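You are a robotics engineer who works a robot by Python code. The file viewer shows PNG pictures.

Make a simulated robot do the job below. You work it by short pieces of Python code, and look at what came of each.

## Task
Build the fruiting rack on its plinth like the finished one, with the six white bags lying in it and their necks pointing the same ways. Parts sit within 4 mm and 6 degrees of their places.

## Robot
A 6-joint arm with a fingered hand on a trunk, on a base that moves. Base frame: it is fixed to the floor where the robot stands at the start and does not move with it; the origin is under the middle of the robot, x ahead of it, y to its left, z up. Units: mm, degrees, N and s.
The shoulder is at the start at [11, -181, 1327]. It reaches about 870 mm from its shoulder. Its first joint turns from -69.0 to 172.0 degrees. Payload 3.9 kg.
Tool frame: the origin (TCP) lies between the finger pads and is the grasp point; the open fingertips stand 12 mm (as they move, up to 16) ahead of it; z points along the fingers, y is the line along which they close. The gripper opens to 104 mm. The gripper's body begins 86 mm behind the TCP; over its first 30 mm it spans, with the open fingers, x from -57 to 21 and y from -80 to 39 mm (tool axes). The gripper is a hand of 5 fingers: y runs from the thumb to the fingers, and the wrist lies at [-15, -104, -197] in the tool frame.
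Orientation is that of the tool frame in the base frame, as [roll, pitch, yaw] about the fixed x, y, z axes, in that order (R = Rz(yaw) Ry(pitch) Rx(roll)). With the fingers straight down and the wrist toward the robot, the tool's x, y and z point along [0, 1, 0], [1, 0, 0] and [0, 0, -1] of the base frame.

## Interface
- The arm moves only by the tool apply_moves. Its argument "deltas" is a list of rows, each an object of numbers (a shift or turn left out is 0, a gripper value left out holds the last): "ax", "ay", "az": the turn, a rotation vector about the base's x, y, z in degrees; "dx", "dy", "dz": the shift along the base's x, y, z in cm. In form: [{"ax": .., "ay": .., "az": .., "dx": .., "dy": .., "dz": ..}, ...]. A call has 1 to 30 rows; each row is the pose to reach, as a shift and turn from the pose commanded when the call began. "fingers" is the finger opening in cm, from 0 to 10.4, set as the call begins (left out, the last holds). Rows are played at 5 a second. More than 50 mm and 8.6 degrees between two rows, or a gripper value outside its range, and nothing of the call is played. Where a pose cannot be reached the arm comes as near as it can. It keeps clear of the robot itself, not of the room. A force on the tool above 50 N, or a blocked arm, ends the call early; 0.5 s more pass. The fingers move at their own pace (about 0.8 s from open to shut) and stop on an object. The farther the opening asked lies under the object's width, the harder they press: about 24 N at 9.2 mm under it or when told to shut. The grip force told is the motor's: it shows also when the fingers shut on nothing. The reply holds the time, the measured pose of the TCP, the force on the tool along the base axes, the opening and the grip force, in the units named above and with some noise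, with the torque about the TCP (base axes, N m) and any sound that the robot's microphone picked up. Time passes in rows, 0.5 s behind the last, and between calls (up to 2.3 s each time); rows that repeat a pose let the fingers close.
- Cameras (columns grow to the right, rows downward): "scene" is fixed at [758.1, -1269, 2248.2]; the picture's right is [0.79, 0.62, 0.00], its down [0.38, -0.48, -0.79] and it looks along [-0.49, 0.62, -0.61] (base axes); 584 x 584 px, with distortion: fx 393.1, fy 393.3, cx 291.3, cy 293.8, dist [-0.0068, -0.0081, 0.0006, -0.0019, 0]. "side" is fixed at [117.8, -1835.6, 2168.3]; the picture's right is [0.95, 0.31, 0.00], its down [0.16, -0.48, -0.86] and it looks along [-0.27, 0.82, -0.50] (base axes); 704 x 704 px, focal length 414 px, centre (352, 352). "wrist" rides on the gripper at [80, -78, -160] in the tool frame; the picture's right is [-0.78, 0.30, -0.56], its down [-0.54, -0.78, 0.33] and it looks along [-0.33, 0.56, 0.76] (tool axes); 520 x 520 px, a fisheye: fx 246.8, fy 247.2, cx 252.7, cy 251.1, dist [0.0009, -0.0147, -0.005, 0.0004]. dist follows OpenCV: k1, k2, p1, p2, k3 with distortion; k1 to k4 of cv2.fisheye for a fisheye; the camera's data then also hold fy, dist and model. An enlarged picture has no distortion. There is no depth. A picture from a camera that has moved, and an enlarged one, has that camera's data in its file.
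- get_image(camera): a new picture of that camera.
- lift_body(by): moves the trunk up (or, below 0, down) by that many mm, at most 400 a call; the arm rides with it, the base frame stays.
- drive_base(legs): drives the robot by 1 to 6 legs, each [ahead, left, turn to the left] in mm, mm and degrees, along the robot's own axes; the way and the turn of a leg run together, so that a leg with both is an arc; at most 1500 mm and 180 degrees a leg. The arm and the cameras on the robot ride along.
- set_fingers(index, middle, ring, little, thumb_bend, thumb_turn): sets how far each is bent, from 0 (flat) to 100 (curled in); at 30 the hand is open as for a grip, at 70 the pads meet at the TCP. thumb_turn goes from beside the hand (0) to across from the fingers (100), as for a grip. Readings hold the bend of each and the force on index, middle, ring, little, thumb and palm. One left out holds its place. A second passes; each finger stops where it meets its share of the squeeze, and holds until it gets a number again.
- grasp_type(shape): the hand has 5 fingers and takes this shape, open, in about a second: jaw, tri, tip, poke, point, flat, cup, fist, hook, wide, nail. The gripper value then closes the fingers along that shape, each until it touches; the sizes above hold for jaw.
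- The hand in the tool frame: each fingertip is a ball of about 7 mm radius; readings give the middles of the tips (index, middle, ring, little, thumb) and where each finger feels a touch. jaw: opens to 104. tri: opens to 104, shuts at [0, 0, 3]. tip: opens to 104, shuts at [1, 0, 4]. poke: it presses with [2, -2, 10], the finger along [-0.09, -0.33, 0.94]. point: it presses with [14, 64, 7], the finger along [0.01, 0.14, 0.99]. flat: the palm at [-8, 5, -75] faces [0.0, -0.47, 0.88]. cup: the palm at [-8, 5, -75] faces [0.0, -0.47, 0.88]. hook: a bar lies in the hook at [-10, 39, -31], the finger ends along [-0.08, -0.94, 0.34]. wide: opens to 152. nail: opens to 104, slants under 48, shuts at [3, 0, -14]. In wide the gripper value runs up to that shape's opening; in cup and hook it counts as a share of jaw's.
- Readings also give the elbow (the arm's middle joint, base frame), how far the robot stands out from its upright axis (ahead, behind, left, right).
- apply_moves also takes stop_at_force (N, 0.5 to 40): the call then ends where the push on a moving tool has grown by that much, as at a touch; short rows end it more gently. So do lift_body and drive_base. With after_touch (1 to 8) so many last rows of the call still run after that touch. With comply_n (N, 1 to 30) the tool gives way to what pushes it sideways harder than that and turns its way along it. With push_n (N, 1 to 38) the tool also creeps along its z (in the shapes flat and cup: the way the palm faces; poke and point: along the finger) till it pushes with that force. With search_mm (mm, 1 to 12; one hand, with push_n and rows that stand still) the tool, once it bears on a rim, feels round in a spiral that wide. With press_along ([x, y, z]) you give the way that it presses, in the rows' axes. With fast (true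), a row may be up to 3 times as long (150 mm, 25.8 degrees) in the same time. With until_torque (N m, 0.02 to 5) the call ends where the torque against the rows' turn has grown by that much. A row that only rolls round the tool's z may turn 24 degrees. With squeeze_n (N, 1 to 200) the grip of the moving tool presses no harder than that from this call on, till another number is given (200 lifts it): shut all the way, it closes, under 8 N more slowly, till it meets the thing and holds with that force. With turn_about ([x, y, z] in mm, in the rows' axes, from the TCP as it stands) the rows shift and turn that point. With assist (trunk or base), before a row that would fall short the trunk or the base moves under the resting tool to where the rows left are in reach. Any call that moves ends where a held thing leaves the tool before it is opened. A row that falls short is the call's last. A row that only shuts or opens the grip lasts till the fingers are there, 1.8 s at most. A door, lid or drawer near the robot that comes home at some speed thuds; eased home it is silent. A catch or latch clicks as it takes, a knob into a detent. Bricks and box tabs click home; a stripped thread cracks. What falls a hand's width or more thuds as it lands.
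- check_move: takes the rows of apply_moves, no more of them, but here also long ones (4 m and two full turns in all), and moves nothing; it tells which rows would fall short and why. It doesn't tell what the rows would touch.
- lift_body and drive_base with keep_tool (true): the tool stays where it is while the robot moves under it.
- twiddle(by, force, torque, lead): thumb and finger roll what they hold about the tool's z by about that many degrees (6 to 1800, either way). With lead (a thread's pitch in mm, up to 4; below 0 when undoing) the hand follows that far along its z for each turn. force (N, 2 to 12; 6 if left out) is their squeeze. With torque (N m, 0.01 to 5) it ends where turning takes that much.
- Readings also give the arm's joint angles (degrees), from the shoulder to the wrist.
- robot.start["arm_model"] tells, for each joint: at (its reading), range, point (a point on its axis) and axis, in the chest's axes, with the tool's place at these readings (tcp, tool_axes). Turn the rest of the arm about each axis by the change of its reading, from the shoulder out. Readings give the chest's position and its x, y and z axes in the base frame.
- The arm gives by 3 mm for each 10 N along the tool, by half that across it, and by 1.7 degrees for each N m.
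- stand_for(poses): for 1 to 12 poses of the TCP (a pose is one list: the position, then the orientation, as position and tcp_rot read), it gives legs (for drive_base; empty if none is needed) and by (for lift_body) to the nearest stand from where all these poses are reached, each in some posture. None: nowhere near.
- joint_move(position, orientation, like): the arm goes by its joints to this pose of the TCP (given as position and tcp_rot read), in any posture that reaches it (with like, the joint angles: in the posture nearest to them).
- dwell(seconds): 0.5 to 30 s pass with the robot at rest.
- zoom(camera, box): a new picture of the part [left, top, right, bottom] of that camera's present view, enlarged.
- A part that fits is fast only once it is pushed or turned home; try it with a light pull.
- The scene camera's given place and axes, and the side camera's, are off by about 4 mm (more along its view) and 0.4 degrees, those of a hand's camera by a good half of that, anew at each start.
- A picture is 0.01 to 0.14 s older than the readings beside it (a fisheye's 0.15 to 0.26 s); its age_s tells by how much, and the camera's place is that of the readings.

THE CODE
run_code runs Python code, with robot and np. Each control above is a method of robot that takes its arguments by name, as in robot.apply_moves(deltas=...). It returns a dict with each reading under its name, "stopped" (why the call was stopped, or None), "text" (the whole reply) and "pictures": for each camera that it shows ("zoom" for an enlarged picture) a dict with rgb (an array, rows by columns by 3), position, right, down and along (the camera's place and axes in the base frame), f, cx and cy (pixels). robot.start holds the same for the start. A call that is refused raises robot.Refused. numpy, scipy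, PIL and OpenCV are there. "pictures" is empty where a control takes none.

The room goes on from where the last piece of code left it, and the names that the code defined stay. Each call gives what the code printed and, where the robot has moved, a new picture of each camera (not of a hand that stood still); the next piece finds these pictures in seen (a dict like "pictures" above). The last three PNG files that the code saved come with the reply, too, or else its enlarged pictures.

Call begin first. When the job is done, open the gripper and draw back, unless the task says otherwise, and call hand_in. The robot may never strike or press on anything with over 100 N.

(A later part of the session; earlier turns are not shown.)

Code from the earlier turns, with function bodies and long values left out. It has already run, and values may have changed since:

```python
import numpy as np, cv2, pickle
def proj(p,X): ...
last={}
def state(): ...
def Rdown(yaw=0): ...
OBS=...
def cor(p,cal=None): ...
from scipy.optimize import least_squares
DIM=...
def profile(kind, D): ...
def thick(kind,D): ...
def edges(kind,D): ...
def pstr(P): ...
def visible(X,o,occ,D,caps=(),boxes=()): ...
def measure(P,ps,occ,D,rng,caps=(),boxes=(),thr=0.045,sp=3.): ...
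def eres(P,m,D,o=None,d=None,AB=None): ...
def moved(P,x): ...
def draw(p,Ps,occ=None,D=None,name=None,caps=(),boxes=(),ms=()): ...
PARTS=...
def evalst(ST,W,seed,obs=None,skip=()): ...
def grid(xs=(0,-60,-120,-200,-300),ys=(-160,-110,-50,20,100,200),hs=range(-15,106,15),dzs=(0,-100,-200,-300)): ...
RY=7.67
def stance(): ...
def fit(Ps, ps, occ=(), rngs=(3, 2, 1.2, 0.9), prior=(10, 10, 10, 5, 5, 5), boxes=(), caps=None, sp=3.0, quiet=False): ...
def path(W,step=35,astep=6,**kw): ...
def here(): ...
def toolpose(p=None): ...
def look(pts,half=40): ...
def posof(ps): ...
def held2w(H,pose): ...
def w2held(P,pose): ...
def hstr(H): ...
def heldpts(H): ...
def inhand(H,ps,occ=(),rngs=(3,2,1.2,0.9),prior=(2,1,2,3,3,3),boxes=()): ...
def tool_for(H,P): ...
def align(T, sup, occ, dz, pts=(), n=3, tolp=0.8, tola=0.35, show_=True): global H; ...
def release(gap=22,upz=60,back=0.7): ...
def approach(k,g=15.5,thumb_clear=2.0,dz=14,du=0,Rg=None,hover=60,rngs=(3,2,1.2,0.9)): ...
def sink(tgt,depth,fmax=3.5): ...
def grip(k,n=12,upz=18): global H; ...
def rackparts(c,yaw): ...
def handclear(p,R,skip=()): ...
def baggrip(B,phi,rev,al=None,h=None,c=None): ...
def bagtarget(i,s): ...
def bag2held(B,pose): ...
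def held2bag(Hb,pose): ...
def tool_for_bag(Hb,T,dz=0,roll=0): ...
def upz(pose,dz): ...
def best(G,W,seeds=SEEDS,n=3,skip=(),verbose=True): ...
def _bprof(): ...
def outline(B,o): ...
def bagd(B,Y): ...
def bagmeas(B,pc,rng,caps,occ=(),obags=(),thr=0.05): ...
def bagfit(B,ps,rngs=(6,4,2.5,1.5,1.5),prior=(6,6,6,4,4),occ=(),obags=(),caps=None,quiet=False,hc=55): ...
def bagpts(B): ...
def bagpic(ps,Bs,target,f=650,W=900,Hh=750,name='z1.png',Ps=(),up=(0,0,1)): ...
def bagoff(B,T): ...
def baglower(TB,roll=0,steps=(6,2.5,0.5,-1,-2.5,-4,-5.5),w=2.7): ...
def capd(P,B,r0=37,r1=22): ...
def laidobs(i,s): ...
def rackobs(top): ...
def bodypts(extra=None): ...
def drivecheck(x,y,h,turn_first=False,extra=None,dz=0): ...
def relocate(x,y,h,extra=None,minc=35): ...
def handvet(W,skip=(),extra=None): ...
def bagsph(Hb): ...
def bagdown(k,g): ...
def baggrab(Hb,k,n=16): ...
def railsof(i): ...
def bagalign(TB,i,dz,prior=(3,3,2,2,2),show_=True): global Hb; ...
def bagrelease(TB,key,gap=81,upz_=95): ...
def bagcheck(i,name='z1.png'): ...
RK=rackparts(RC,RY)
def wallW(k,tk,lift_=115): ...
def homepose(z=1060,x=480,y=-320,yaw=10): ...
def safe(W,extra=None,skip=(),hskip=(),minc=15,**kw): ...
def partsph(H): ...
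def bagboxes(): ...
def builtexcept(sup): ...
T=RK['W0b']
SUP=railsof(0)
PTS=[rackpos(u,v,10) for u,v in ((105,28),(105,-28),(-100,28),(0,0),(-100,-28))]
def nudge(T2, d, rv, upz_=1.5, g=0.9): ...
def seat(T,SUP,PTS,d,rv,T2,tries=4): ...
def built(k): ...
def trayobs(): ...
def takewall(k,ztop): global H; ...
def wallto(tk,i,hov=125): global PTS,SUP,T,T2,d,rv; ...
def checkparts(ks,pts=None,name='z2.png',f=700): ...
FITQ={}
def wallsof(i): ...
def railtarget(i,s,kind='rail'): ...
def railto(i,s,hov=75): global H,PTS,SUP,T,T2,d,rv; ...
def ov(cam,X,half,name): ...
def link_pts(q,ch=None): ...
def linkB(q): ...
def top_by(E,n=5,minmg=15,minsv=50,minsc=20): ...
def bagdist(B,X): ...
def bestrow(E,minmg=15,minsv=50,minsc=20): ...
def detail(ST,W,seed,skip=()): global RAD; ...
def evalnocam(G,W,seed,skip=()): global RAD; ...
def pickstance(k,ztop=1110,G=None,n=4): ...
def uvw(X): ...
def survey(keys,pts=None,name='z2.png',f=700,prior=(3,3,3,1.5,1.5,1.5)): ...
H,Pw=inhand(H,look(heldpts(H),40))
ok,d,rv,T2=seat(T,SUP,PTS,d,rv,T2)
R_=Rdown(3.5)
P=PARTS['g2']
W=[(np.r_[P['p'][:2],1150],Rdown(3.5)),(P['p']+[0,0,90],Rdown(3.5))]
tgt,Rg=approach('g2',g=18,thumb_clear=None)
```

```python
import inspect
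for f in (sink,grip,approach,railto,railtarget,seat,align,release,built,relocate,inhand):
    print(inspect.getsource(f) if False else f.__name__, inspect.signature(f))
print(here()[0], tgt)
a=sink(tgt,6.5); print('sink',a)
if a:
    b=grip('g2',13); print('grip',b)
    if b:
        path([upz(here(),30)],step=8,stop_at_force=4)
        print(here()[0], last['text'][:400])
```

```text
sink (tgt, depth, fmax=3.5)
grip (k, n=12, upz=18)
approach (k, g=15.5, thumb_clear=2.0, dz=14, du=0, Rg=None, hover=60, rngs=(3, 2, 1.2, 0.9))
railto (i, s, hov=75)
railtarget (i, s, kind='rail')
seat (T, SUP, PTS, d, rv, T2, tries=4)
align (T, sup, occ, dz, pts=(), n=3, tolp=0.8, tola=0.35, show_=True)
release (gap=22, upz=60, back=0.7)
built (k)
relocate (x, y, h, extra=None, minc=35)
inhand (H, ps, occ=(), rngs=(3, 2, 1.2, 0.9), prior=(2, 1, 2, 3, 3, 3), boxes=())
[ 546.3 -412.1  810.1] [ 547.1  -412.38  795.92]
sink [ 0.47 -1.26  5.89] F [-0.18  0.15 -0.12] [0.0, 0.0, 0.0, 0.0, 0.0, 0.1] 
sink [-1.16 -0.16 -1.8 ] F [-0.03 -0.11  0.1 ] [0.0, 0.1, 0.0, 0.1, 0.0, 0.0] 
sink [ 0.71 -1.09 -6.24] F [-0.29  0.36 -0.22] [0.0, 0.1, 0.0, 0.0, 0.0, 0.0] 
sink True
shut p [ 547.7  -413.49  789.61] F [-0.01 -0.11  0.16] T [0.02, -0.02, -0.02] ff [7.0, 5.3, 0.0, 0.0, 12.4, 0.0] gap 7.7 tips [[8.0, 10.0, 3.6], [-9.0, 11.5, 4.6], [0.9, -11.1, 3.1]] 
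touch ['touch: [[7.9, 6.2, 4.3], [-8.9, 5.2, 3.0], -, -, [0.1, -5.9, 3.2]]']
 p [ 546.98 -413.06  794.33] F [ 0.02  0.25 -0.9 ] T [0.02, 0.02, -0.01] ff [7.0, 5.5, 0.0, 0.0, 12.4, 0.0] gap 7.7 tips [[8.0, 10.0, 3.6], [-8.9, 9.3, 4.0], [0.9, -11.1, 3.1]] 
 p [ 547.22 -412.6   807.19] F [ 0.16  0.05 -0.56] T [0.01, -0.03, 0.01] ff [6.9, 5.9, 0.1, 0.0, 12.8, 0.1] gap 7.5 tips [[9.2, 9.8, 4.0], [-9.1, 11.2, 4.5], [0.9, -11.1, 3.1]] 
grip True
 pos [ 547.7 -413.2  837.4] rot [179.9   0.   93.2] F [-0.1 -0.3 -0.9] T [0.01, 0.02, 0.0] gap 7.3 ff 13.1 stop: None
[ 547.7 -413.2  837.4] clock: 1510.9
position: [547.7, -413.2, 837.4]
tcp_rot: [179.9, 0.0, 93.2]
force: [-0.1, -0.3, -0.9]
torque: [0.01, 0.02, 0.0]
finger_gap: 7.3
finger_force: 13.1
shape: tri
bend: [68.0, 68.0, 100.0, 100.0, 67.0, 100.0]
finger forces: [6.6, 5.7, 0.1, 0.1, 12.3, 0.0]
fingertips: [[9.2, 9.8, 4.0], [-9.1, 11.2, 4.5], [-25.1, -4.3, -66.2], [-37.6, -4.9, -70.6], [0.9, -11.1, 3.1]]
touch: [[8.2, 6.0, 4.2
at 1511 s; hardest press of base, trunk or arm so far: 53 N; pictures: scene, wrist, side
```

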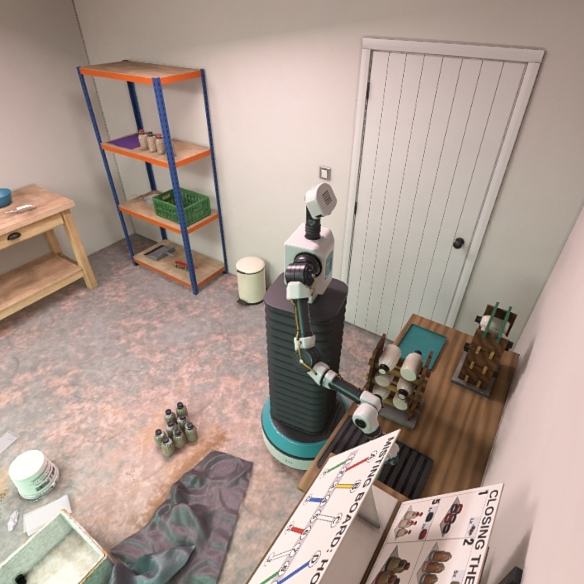

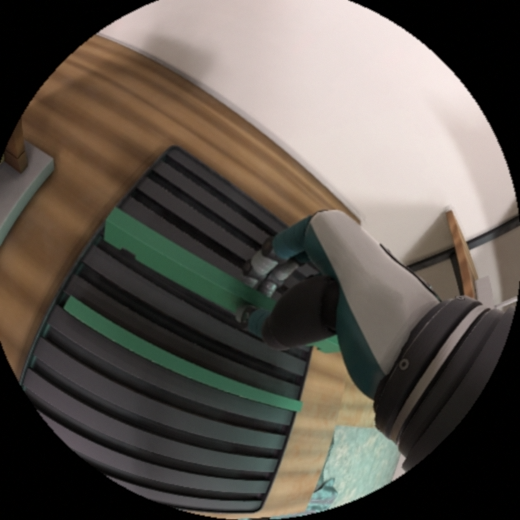

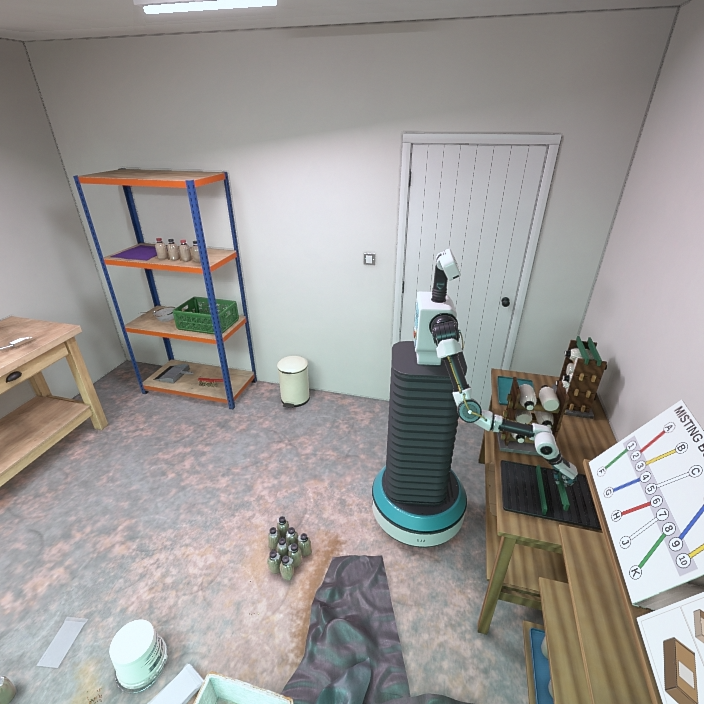

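```python
_=safe([upz(here(),40),(np.array([547,-410,1185.]),here()[1])],extra=partsph(H),step=25,minc=5)
H,Pw=inhand(H,look(heldpts(H),40))
print(here()[0], stance())
import inspect
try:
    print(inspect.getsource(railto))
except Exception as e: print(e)
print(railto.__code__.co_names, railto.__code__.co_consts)
print(railtarget(3,-1,'tie'))
```

```text
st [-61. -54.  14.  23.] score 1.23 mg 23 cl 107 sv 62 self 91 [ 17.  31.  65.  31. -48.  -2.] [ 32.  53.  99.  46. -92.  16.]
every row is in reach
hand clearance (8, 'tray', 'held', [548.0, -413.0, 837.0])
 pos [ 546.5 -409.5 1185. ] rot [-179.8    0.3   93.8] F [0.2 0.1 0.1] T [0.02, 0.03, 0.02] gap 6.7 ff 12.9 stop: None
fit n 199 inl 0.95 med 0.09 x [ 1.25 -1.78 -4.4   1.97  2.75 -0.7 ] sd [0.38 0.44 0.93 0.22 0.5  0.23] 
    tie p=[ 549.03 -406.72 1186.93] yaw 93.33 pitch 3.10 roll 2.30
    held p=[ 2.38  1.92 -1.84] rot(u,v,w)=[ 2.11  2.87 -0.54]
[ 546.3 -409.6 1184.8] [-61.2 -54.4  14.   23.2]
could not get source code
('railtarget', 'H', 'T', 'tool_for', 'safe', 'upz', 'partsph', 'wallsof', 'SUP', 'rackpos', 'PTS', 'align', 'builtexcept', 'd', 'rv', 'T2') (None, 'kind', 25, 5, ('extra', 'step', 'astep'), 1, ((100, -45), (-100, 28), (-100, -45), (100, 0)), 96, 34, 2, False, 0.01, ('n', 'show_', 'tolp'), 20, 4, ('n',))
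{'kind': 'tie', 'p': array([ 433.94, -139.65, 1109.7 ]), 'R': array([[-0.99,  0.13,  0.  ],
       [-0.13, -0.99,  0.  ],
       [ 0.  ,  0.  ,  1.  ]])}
at 1516 s; hardest press of base, trunk or arm so far: 53 N; pictures: scene, wrist, side, 3668_zoom.png, 3669_zoom.png, 3670_zoom.png
```

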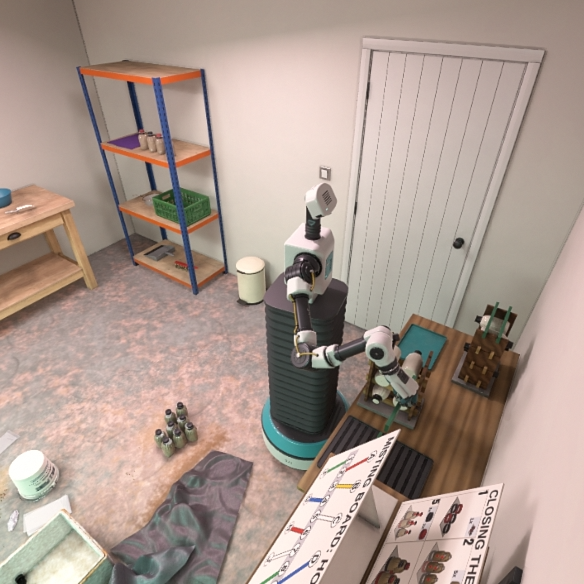

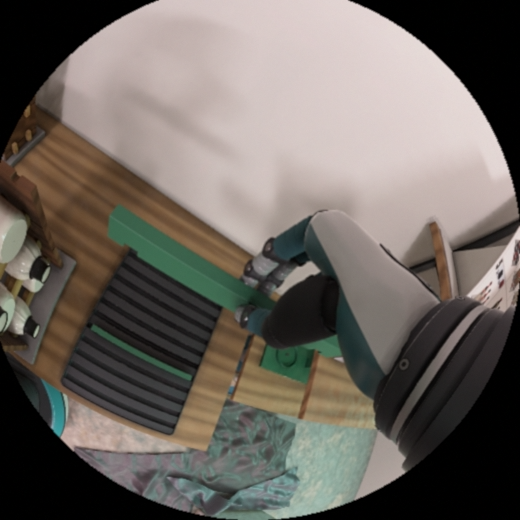

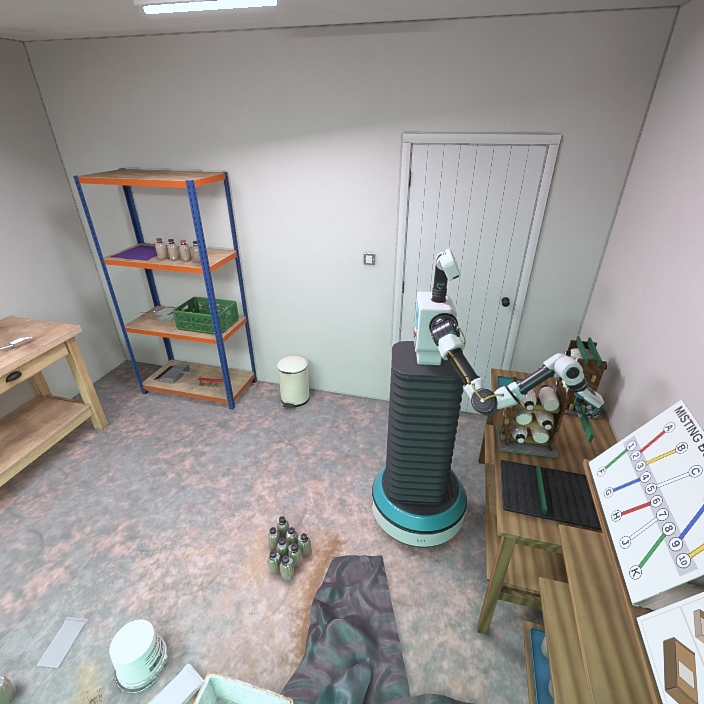

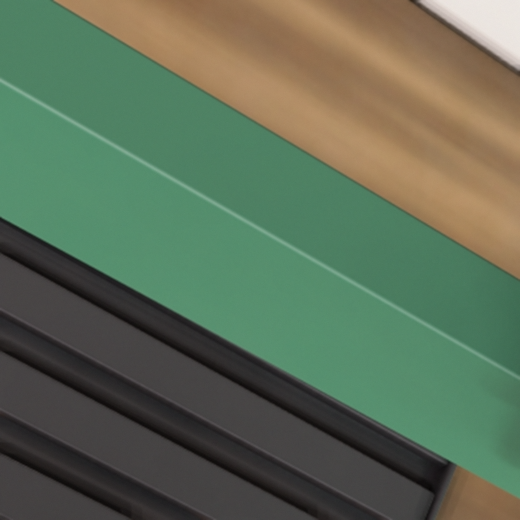

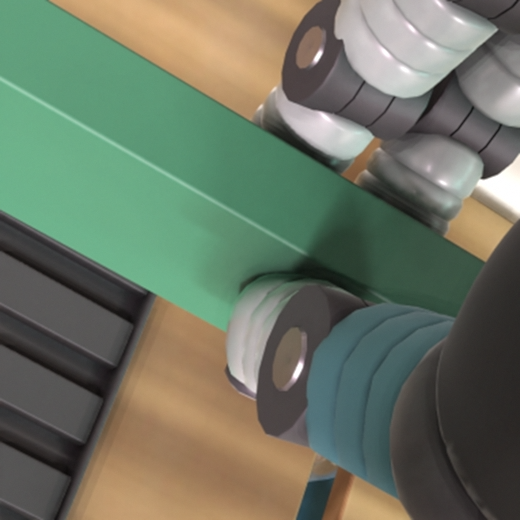

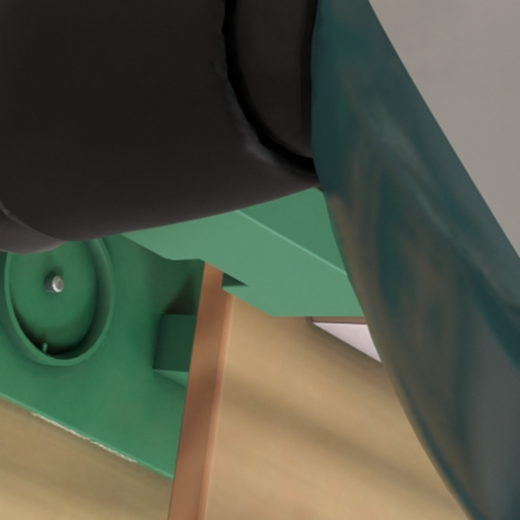

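```python
relocate(-120,-90,35,extra=partsph(H))
print(here()[0], stance())
H,Pw=inhand(H,look(heldpts(H),40))
T=railtarget(3,-1,'tie')
tp=tool_for(T,H)
print(tp)
detail(stance(),[here(),upz(tp,75),upz(tp,20),tp],last['joint angles'])
```

```text
drive clearance (51, 'W2b') True tool ends at [ 574.44 -203.9  1184.8 ]
drive [-117.7, -89.2, 35.4] pos [ 575.9 -201.5 1184.7] rot [-179.9   -0.1  115.1] F [ 0.7  0.1 -0.6] T [0.01, -0.01, 0.02] gap 7.0 ff 13.0 stop: None
[ 575.9 -201.5 1184.7] [-117.7  -89.2   35.4   22.9]
fit n 191 inl 0.99 med 0.03 x [ 0.13 -0.77 -2.26 -0.   -1.39  3.  ] sd [0.35 0.42 0.86 0.2  0.48 0.23] 
    tie p=[ 577.26 -197.16 1184.49] yaw 117.55 pitch 1.22 roll 2.32
    held p=[2.39 2.61 0.45] rot(u,v,w)=[2.18 1.42 2.43]
(array([ 393.13,  139.35, 1126.45]), Rotation.from_matrix(array([[-1.  , -0.09,  0.03],
                            [-0.09,  1.  ,  0.04],
                            [-0.03,  0.03, -1.  ]])))
Traceback (most recent call last):
  File "code192", line 7, in <module>
    detail(stance(),[here(),upz(tp,75),upz(tp,20),tp],last['joint angles'])
    ~~~~~~^^^^^^^^^^^^^^^^^^^^^^^^^^^^^^^^^^^^^^^^^^^^^^^^^^^^^^^^^^^^^^^^^
  File "code128", line 10, in detail
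    if E['cl'][0]<bestv[0]: bestv=(round(E['cl'][0]),o)
       ~^^^^^^
TypeError: 'NoneType' object is not subscriptable
at 1518 s; hardest press of base, trunk or arm so far: 53 N; pictures: scene, wrist, side, 3676_zoom.png, 3677_zoom.png, 3678_zoom.png
```

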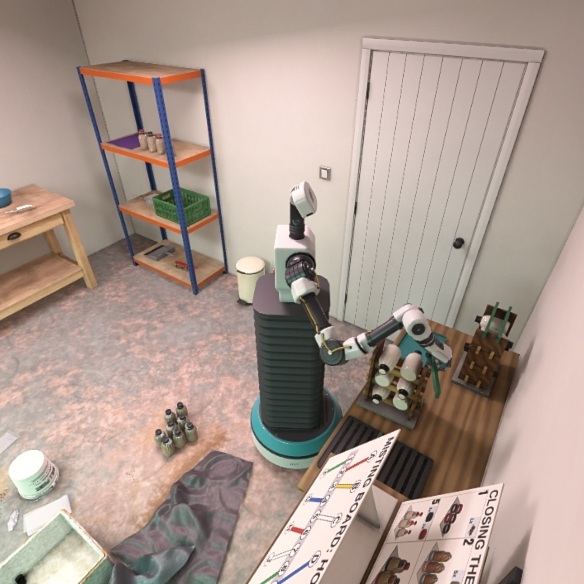

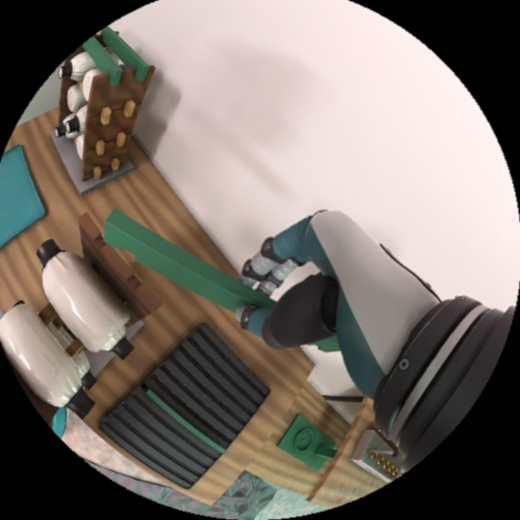

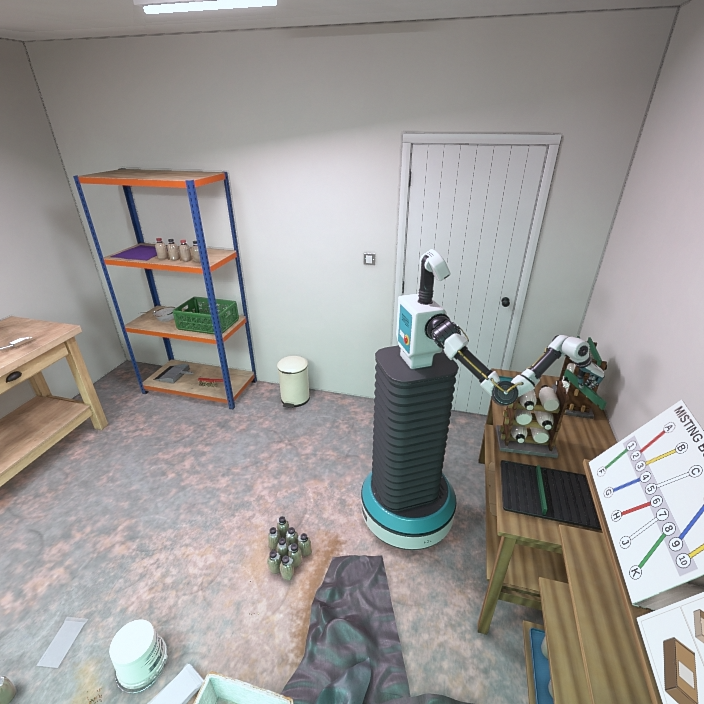

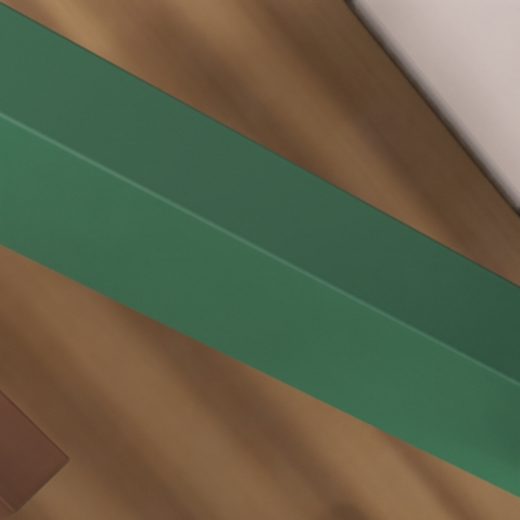

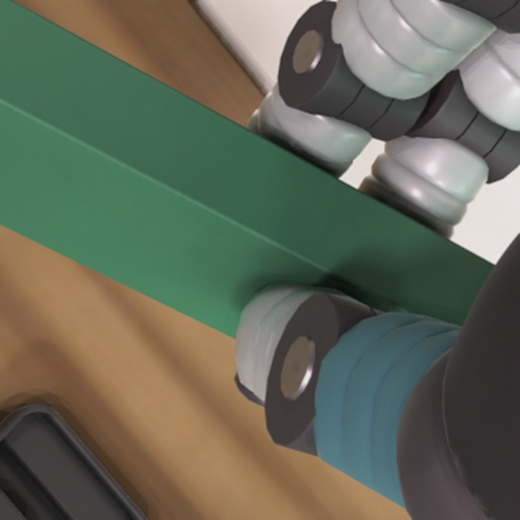

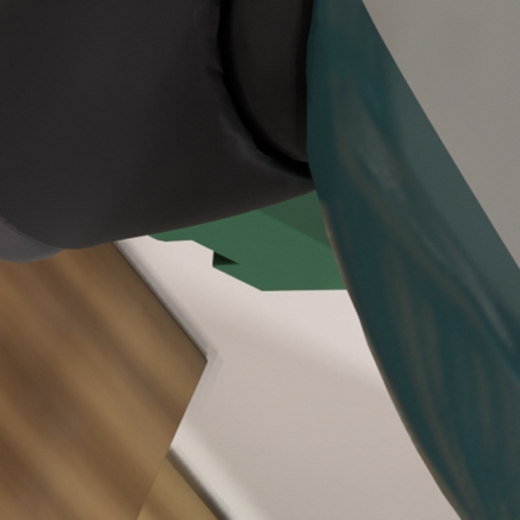

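```python
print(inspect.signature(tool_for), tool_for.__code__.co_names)
print(last['text'])
tp=tool_for(H,T)
print(tp[0], tp[1].as_euler('xyz',degrees=True))
detail(stance(),[here(),upz(tp,75),upz(tp,20),tp],last['joint angles'])
```

```text
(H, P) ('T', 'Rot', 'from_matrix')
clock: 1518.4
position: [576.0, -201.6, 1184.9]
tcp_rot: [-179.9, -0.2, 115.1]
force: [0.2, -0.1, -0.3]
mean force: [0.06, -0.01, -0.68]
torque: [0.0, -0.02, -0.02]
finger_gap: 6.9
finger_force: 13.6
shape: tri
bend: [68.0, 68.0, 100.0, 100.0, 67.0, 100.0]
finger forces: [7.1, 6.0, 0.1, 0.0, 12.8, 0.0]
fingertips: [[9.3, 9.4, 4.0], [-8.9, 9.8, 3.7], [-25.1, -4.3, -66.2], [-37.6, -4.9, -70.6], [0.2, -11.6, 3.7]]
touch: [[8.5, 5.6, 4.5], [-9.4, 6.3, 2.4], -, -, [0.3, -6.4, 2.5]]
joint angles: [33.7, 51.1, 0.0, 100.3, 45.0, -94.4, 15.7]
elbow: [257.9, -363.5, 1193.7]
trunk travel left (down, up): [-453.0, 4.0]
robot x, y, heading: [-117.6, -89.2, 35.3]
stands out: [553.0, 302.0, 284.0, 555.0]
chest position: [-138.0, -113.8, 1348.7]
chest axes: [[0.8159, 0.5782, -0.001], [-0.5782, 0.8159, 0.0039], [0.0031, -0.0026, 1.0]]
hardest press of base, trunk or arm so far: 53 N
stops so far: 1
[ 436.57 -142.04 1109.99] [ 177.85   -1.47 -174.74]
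at 1518 s; hardest press of base, trunk or arm so far: 53 N; pictures: none, as the robot has not moved
```

```python
print(DIM)
print(np.array(profile('tie',DIM)).round(1).tolist(), thick('tie',DIM))
print(heldpts(H))
ps=look(heldpts(H),40)
H1,Pw1=inhand(H,ps)
ims=[]
for p in ps:
    im=draw(p,[Pw1],None,DIM)
    print(type(im))
    ims.append(im)
```

```text
{'t': 12.0, 'nw': 6.5, 'nd': 8.0, 'c': 1.2, 'rL': 122.4, 'rH': 34.0, 'N': 100.0, 'cc': 48.0, 'ch': 32.6, 'cd': 18.0, 'wL': 65.0, 'wH': 94.0, 'M': 28.0, 'sH': 24.5, 'pL': 130.0, 'pW': 85.0, 'gH': 34.0}
[[-122.4, -34.0], [-107.7, -34.0], [-106.5, -32.8], [-106.5, -26.0], [-93.5, -26.0], [-93.5, -32.8], [-92.3, -34.0], [92.3, -34.0], [93.5, -32.8], [93.5, -26.0], [106.5, -26.0], [106.5, -32.8], [107.7, -34.0], [122.4, -34.0], [122.4, 0.0], [-122.4, 0.0]] 12.0
[array([ 530.69, -110.24, 1167.42]), array([ 556.13, -158.99, 1168.55]), array([ 576.95, -198.87, 1169.47]), array([ 623.21, -287.51, 1171.51])]
fit n 193 inl 0.98 med 0.03 x [ 0.28 -0.29 -0.81 -0.3  -0.16 -0.62] sd [0.34 0.42 0.84 0.2  0.48 0.23] 
    tie p=[ 577.36 -196.89 1183.67] yaw 116.93 pitch 1.09 roll 2.01
    held p=[2.67 2.85 1.28] rot(u,v,w)=[1.88 1.27 1.82]
<class 'PIL.Image.Image'>
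<class 'PIL.Image.Image'>
<class 'PIL.Image.Image'>
<class 'PIL.Image.Image'>
<class 'PIL.Image.Image'>
at 1519 s; hardest press of base, trunk or arm so far: 53 N; pictures: scene, wrist, side, 3683_zoom.png, 3684_zoom.png, 3685_zoom.png
```

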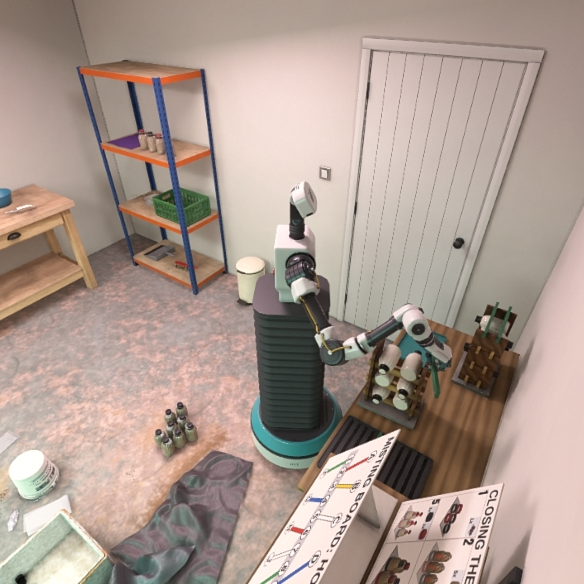

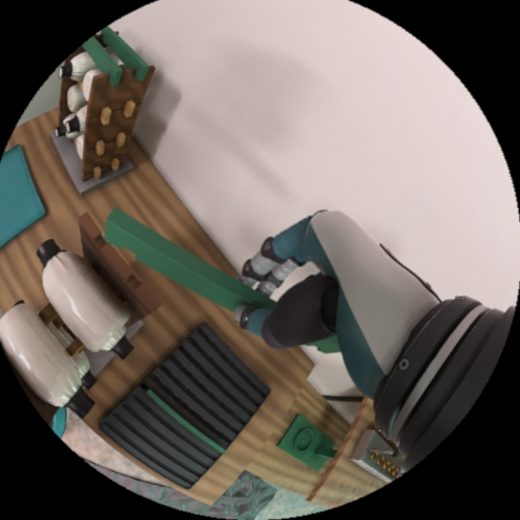

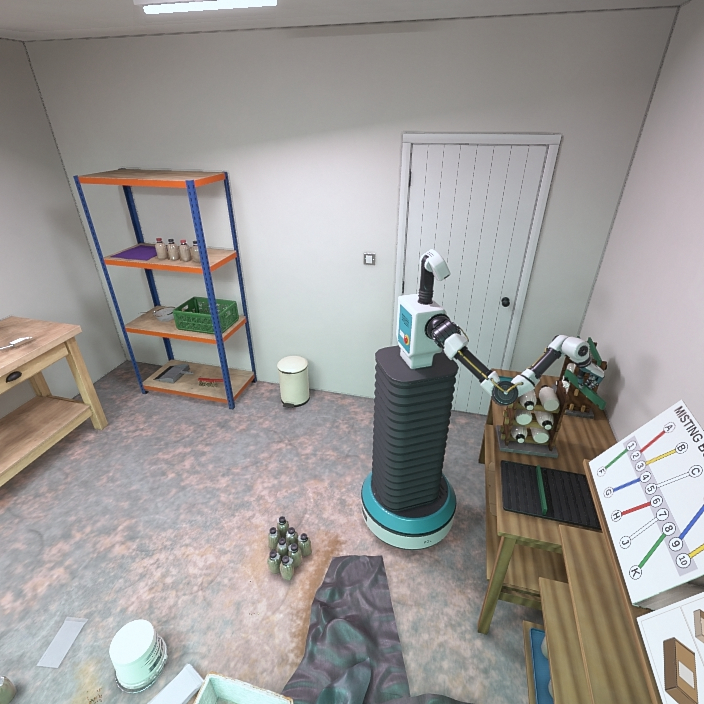

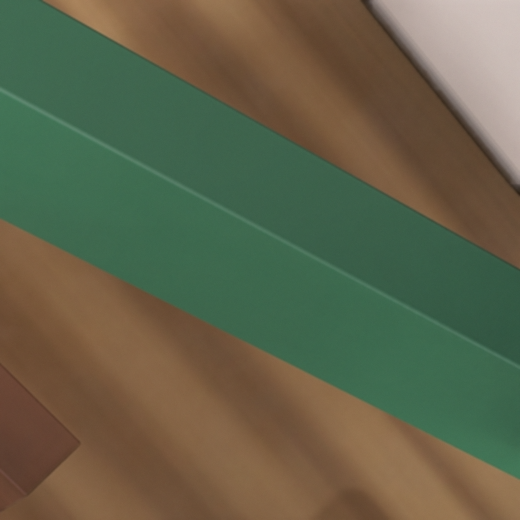

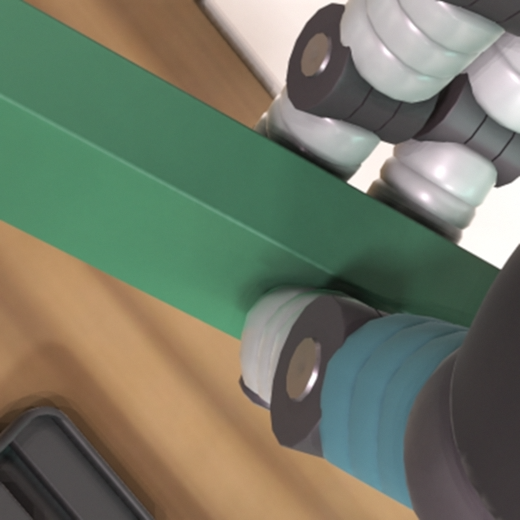

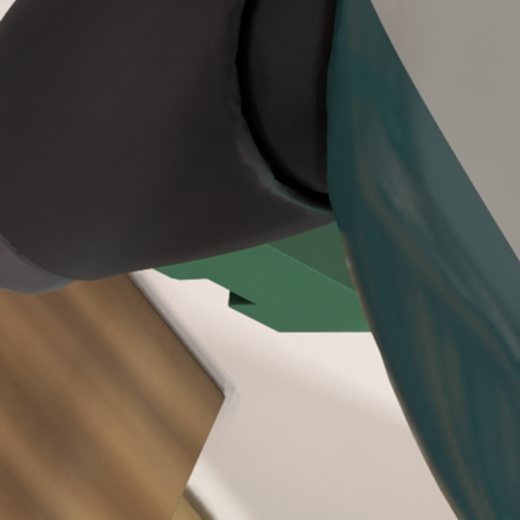

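```python
from PIL import Image
W_=Image.new('RGB',(ims[0].width*2,ims[0].height*2))
print([i.size for i in ims])
for j,i in enumerate(ims[1:5]): W_.paste(i,((j%2)*i.width,(j//2)*i.height))
W_.save('z1.png')
r=state(); print(r['touch'] if 'touch' in r else r['text'])
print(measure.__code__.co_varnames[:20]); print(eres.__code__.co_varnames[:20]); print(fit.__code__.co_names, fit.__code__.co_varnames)
```

```text
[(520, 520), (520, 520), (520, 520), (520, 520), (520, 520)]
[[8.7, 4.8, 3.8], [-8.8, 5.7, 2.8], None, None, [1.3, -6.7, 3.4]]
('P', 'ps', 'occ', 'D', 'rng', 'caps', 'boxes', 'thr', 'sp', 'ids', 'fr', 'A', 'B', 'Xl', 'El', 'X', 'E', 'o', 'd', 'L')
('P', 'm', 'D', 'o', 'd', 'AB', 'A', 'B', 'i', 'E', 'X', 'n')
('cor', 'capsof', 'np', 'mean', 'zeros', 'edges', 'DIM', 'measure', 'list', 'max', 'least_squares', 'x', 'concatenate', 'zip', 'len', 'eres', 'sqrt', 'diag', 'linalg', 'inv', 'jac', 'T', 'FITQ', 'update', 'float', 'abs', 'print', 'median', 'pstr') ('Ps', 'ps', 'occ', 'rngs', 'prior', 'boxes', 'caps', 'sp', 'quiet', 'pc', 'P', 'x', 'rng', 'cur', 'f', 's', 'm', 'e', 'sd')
at 1519 s; hardest press of base, trunk or arm so far: 53 N; pictures: scene, wrist, side, z1.png
```

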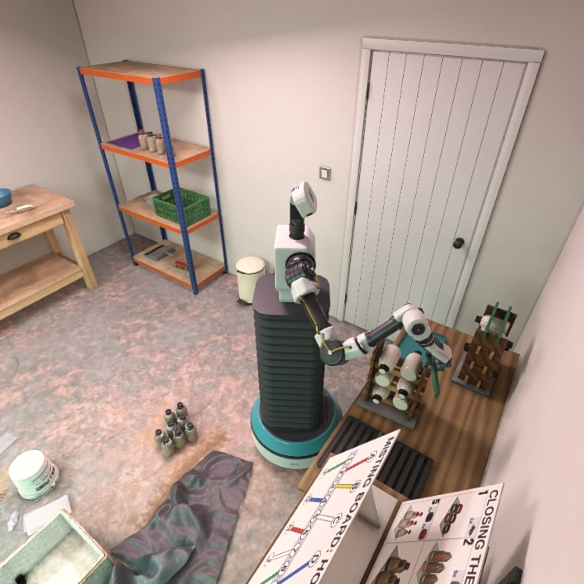

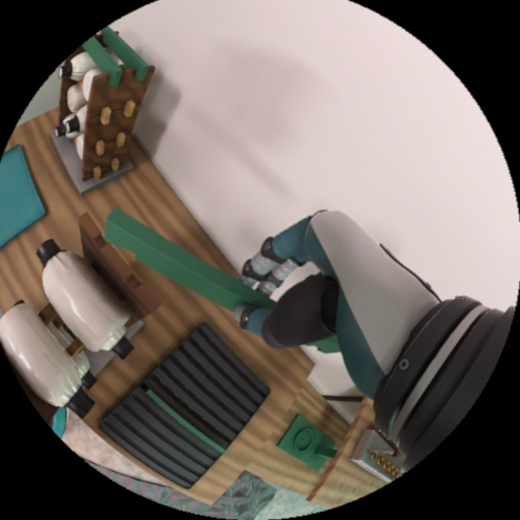

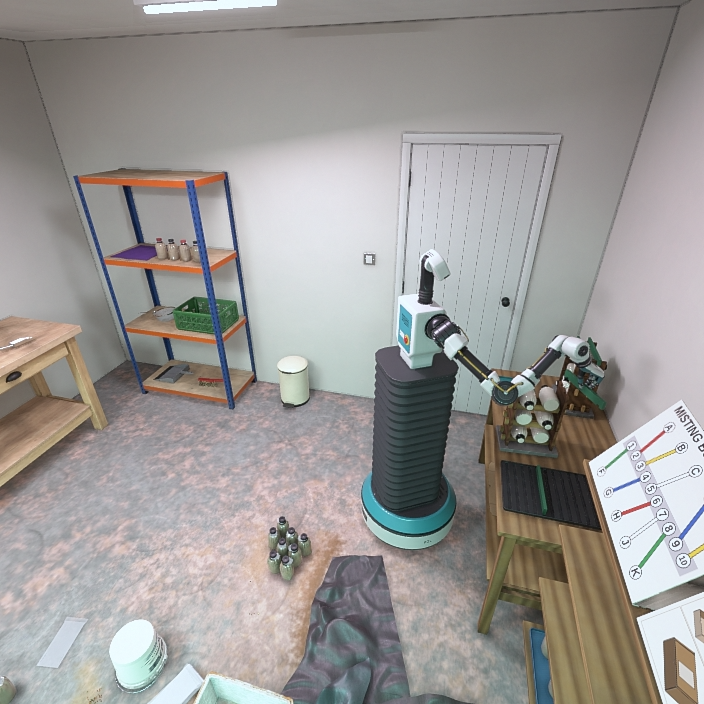

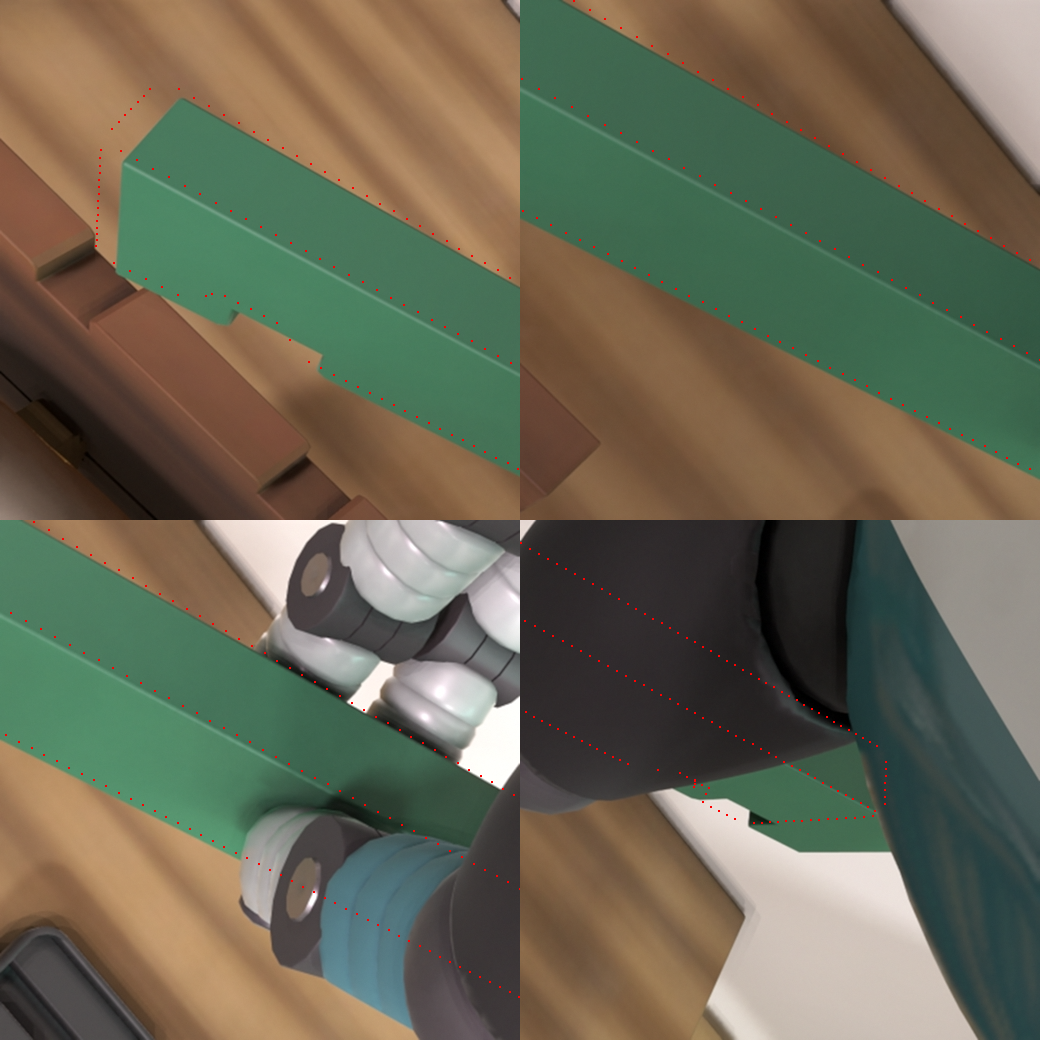

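```python
pose=posof(ps) if False else None
import copy
res_=[]
for x0 in (-12,-8,-4,0,4):
    Hx=dict(H1); Hx['p']=np.array([x0,-0.5,-5.0])
    print('start',x0)
    H2,P2=inhand(Hx,ps,rngs=(5,3,2,1.2,0.9),prior=(4,1,2,3,3,3))
    res_.append((H2,P2,dict(FITQ)))
def ovl(ps,Ps,name='z1.png'):
    ims=[draw(cor(p),Ps,None,DIM) for p in ps[1:5]]
    W_=Image.new('RGB',(1040,1040))
    for j,i in enumerate(ims): W_.paste(i,((j%2)*520,(j//2)*520))
    W_.save(name)
ovl(ps,[Pw1],'z1.png')
print([r[2] for r in res_])
```

```text
start -12
fit n 144 inl 0.97 med 0.07 x [-1.05 -1.85 -1.59 -0.39  2.66 -1.34] sd [0.73 0.56 1.14 0.23 0.88 0.44] 
    tie p=[ 582.65 -211.75 1188.29] yaw 115.67 pitch 3.79 roll 1.57
    held p=[-13.02   1.33  -3.38] rot(u,v,w)=[1.43 3.95 0.52]
start -8
fit n 150 inl 0.98 med 0.07 x [ 0.3  -1.86 -1.86 -0.37  2.38 -1.17] sd [0.7  0.57 1.18 0.22 0.94 0.46] 
    tie p=[ 580.35 -206.92 1187.99] yaw 115.83 pitch 3.51 roll 1.60
    held p=[-7.68  1.29 -3.07] rot(u,v,w)=[1.46 3.66 0.69]
start -4
fit n 193 inl 0.97 med 0.08 x [ 6.37 -2.46 -3.39 -0.39  0.52 -0.22] sd [0.38 0.46 0.94 0.22 0.54 0.26] 
    tie p=[ 576.41 -197.68 1186.34] yaw 116.72 pitch 1.62 roll 1.61
    held p=[ 2.36  1.65 -1.4 ] rot(u,v,w)=[1.47 1.79 1.6 ]
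start 0
fit n 193 inl 0.97 med 0.08 x [ 2.42 -2.37 -3.54 -0.37  0.56 -0.24] sd [0.38 0.46 0.94 0.21 0.54 0.26] 
    tie p=[ 576.42 -197.62 1186.28] yaw 116.70 pitch 1.66 roll 1.63
    held p=[ 2.41  1.68 -1.33] rot(u,v,w)=[1.49 1.83 1.59]
start 4
fit n 193 inl 0.97 med 0.08 x [-1.54 -2.28 -3.7  -0.35  0.59 -0.26] sd [0.38 0.46 0.94 0.21 0.54 0.26] 
    tie p=[ 576.42 -197.57 1186.21] yaw 116.69 pitch 1.69 roll 1.65
    held p=[ 2.45  1.71 -1.26] rot(u,v,w)=[1.51 1.86 1.57]
[{'n': 144, 'inl': 0.9652777777777778, 'x': array([-1.05, -1.85, -1.59, -0.39,  2.66, -1.34])}, {'n': 150, 'inl': 0.98, 'x': array([ 0.3 , -1.86, -1.86, -0.37,  2.38, -1.17])}, {'n': 193, 'inl': 0.9740932642487047, 'x': array([ 6.37, -2.46, -3.39, -0.39,  0.52, -0.22])}, {'n': 193, 'inl': 0.9740932642487047, 'x': array([ 2.42, -2.37, -3.54, -0.37,  0.56, -0.24])}, {'n': 193, 'inl': 0.9740932642487047, 'x': array([-1.54, -2.28, -3.7 , -0.35,  0.59, -0.26])}]
at 1519 s; hardest press of base, trunk or arm so far: 53 N; pictures: z1.png
```

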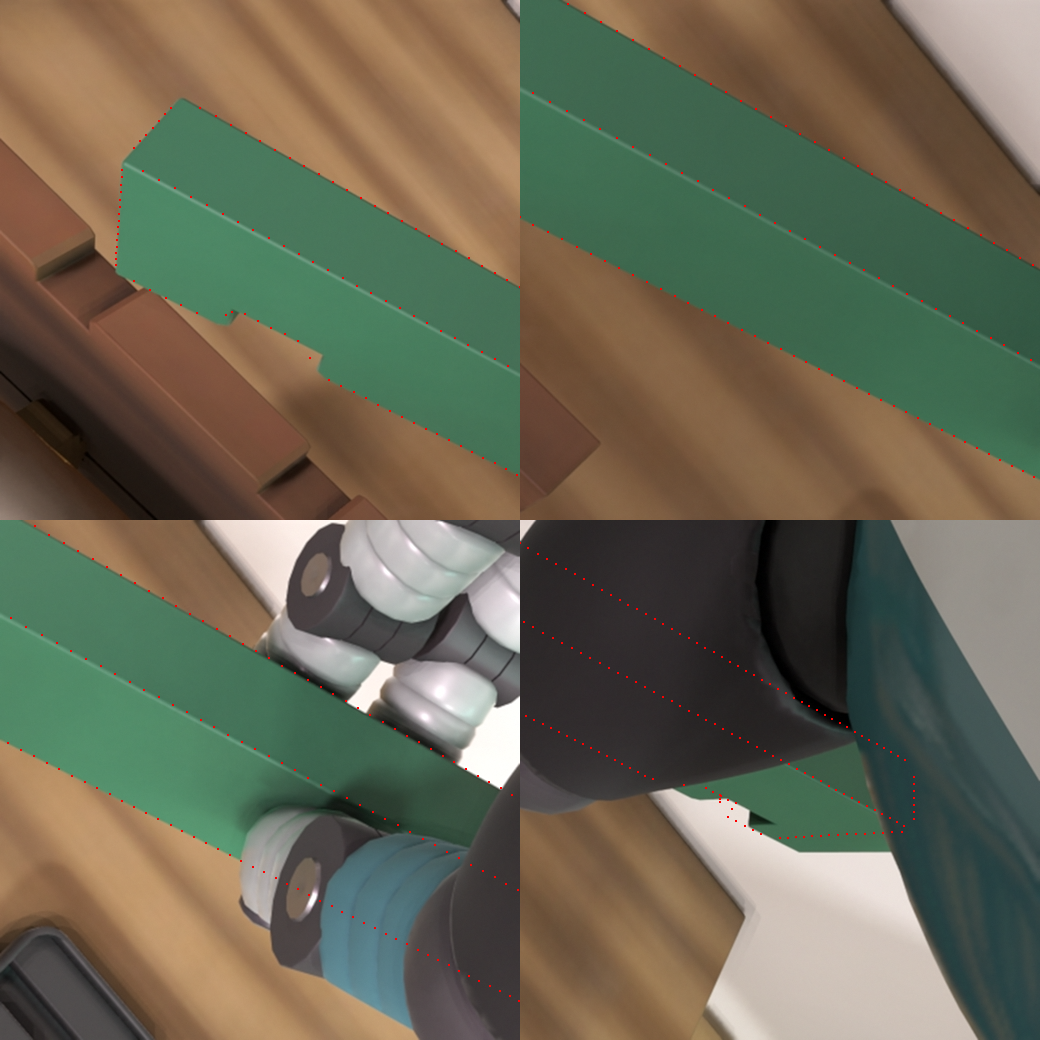

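```python
pc=[cor(p) for p in ps]
print(ps[0].keys(), [p['rgb'].shape for p in ps])
pose0=toolpose(ps[1]); print(pose0[0])
from scipy.ndimage import map_coordinates
def tie_fit(pc,P0,D0,free=('gH',),rngs=(25,14,8,5,3),ycon=None,pose=None,verbose=True):
    D=dict(D0); P=dict(P0)
    for rng in rngs:
        obs=[]
        A,B=edges('tie',D)[:2]
        A=np.array(A);B=np.array(B)
        for ip,p in enumerate(pc):
            rgb=p['rgb'].astype(float)
            G=rgb[...,1]-0.5*(rgb[...,0]+rgb[...,2])
            gm=(rgb[...,1]>rgb[...,0]*1.25)&(rgb[...,1]>rgb[...,2]*1.12)&(rgb[...,1]>45)
            L=rgb.mean(2)
            for ie,(a,b) in enumerate(zip(A,B)):
                n=max(1,int(np.linalg.norm(b-a)/2.5))
                if np.linalg.norm(b-a)<4: continue
                for t in (np.arange(n)+.5)/n:
                    Xl=a+(b-a)*t
                    X=P['p']+P['R']@Xl
                    if not visible(X[None],np.array(p['position'],float),[P],D)[0]: continue
                    u=np.array(proj(p,X)).ravel(); u2=np.array(proj(p,X+P['R']@(b-a)/np.linalg.norm(b-a))).ravel()
                    if not(rng+2<u[0]<518-rng and rng+2<u[1]<518-rng): continue
                    e=u2-u; e/=np.linalg.norm(e); nn=np.array([-e[1],e[0]])
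                    s=np.arange(-rng-1,rng+1.01,0.25)
                    Q=u+s[:,None]*nn
                    g=map_coordinates(gm.astype(float),[Q[:,1],Q[:,0]],order=1)
                    # silhouette edges only
                    if abs(g[:4].mean()-g[-4:].mean())<0.9: continue
                    col=np.stack([map_coordinates(rgb[...,c],[Q[:,1],Q[:,0]],order=1) for c in range(3)],1)
                    out=col[:4].mean(0) if g[0]<.5 else col[-4:].mean(0)
                    if out.max()<75 or (out[2]>out[0]*1.3): continue   # hand parts
                    k=np.argmax(np.abs(np.diff(g)))
                    lo,hi=max(0,k-10),min(len(s)-1,k+10)
                    dd=np.linalg.norm(np.diff(col[lo:hi+1],axis=0),axis=1)**2
                    s0=((s[lo:hi]+0.125)*dd).sum()/dd.sum()
                    obs.append((ip,ie,t,u+s0*nn,nn))
        def f(x):
            Dx=dict(D)
            for j,k in enumerate(free): Dx[k]=D[k]+x[6+j]
            Px=moved(P,x[:6]); A,B=[np.array(v) for v in edges('tie',Dx)[:2]]
            r=[]
            for ip in range(len(pc)):
                oo=[o for o in obs if o[0]==ip]
                if not oo: continue
                Xl=np.array([A[o[1]]+(B[o[1]]-A[o[1]])*o[2] for o in oo])
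                X=Px['p']+Xl@Px['R'].T
                u=np.array([np.array(proj(pc[ip],x_)).ravel() for x_ in X])
                r+=list(((u-np.array([o[3] for o in oo]))*np.array([o[4] for o in oo])).sum(1))
            r+=list(x[:6]*0.02)+list(x[6:]*0.05)
            if ycon is not None: r.append((w2held(Px,pose)['p'][1]-ycon)*4)
            return np.array(r)
        s=least_squares(f,np.zeros(6+len(free)),loss='soft_l1',f_scale=0.7,diff_step=None,x_scale=1.0)
        P=moved(P,s.x[:6])
        for j,k in enumerate(free): D[k]+=s.x[6+j]
        if verbose: print(rng,len(obs),[sum(o[0]==i for o in obs) for i in range(len(pc))],'med',np.median(np.abs(s.fun)).round(2),{k:round(D[k],2) for k in free},hstr(w2held(P,pose)))
    return P,D
Hx=dict(H1); Hx['p']=np.array([1.0,-0.3,-4.5])
P0=held2w(Hx,pose0)
Pn,Dn=tie_fit(pc[1:],P0,DIM,pose=pose0)
ims=[draw(p,[Pn],None,Dn) for p in pc[1:5]]
W_=Image.new('RGB',(1040,1040))
for j,i in enumerate(ims): W_.paste(i,((j%2)*520,(j//2)*520))
W_.save('z1.png')
```

```text
dict_keys(['position', 'right', 'down', 'along', 'f', 'cx', 'cy', 'fy', 'dist', 'model', 'age_s', 'rgb', 'tips']) [(520, 520, 3), (520, 520, 3), (520, 520, 3), (520, 520, 3), (520, 520, 3)]
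[ 575.96 -201.15 1184.92]
25 170 [55, 50, 41, 24] med 0.16 {'gH': np.float64(33.0)} held p=[ 1.14 -0.27 -5.05] rot(u,v,w)=[0.36 0.77 2.06]
14 176 [61, 52, 41, 22] med 0.14 {'gH': np.float64(32.97)} held p=[ 1.12 -0.26 -5.05] rot(u,v,w)=[0.39 0.74 2.08]
8 167 [62, 53, 34, 18] med 0.14 {'gH': np.float64(33.2)} held p=[ 1.06 -0.38 -5.2 ] rot(u,v,w)=[0.13 0.66 2.09]
5 170 [62, 55, 33, 20] med 0.14 {'gH': np.float64(33.09)} held p=[ 1.11 -0.31 -5.08] rot(u,v,w)=[0.27 0.71 2.08]
3 170 [62, 55, 33, 20] med 0.13 {'gH': np.float64(33.11)} held p=[ 1.13 -0.31 -5.08] rot(u,v,w)=[0.25 0.72 2.07]
at 1519 s; hardest press of base, trunk or arm so far: 53 N; pictures: z1.png
```

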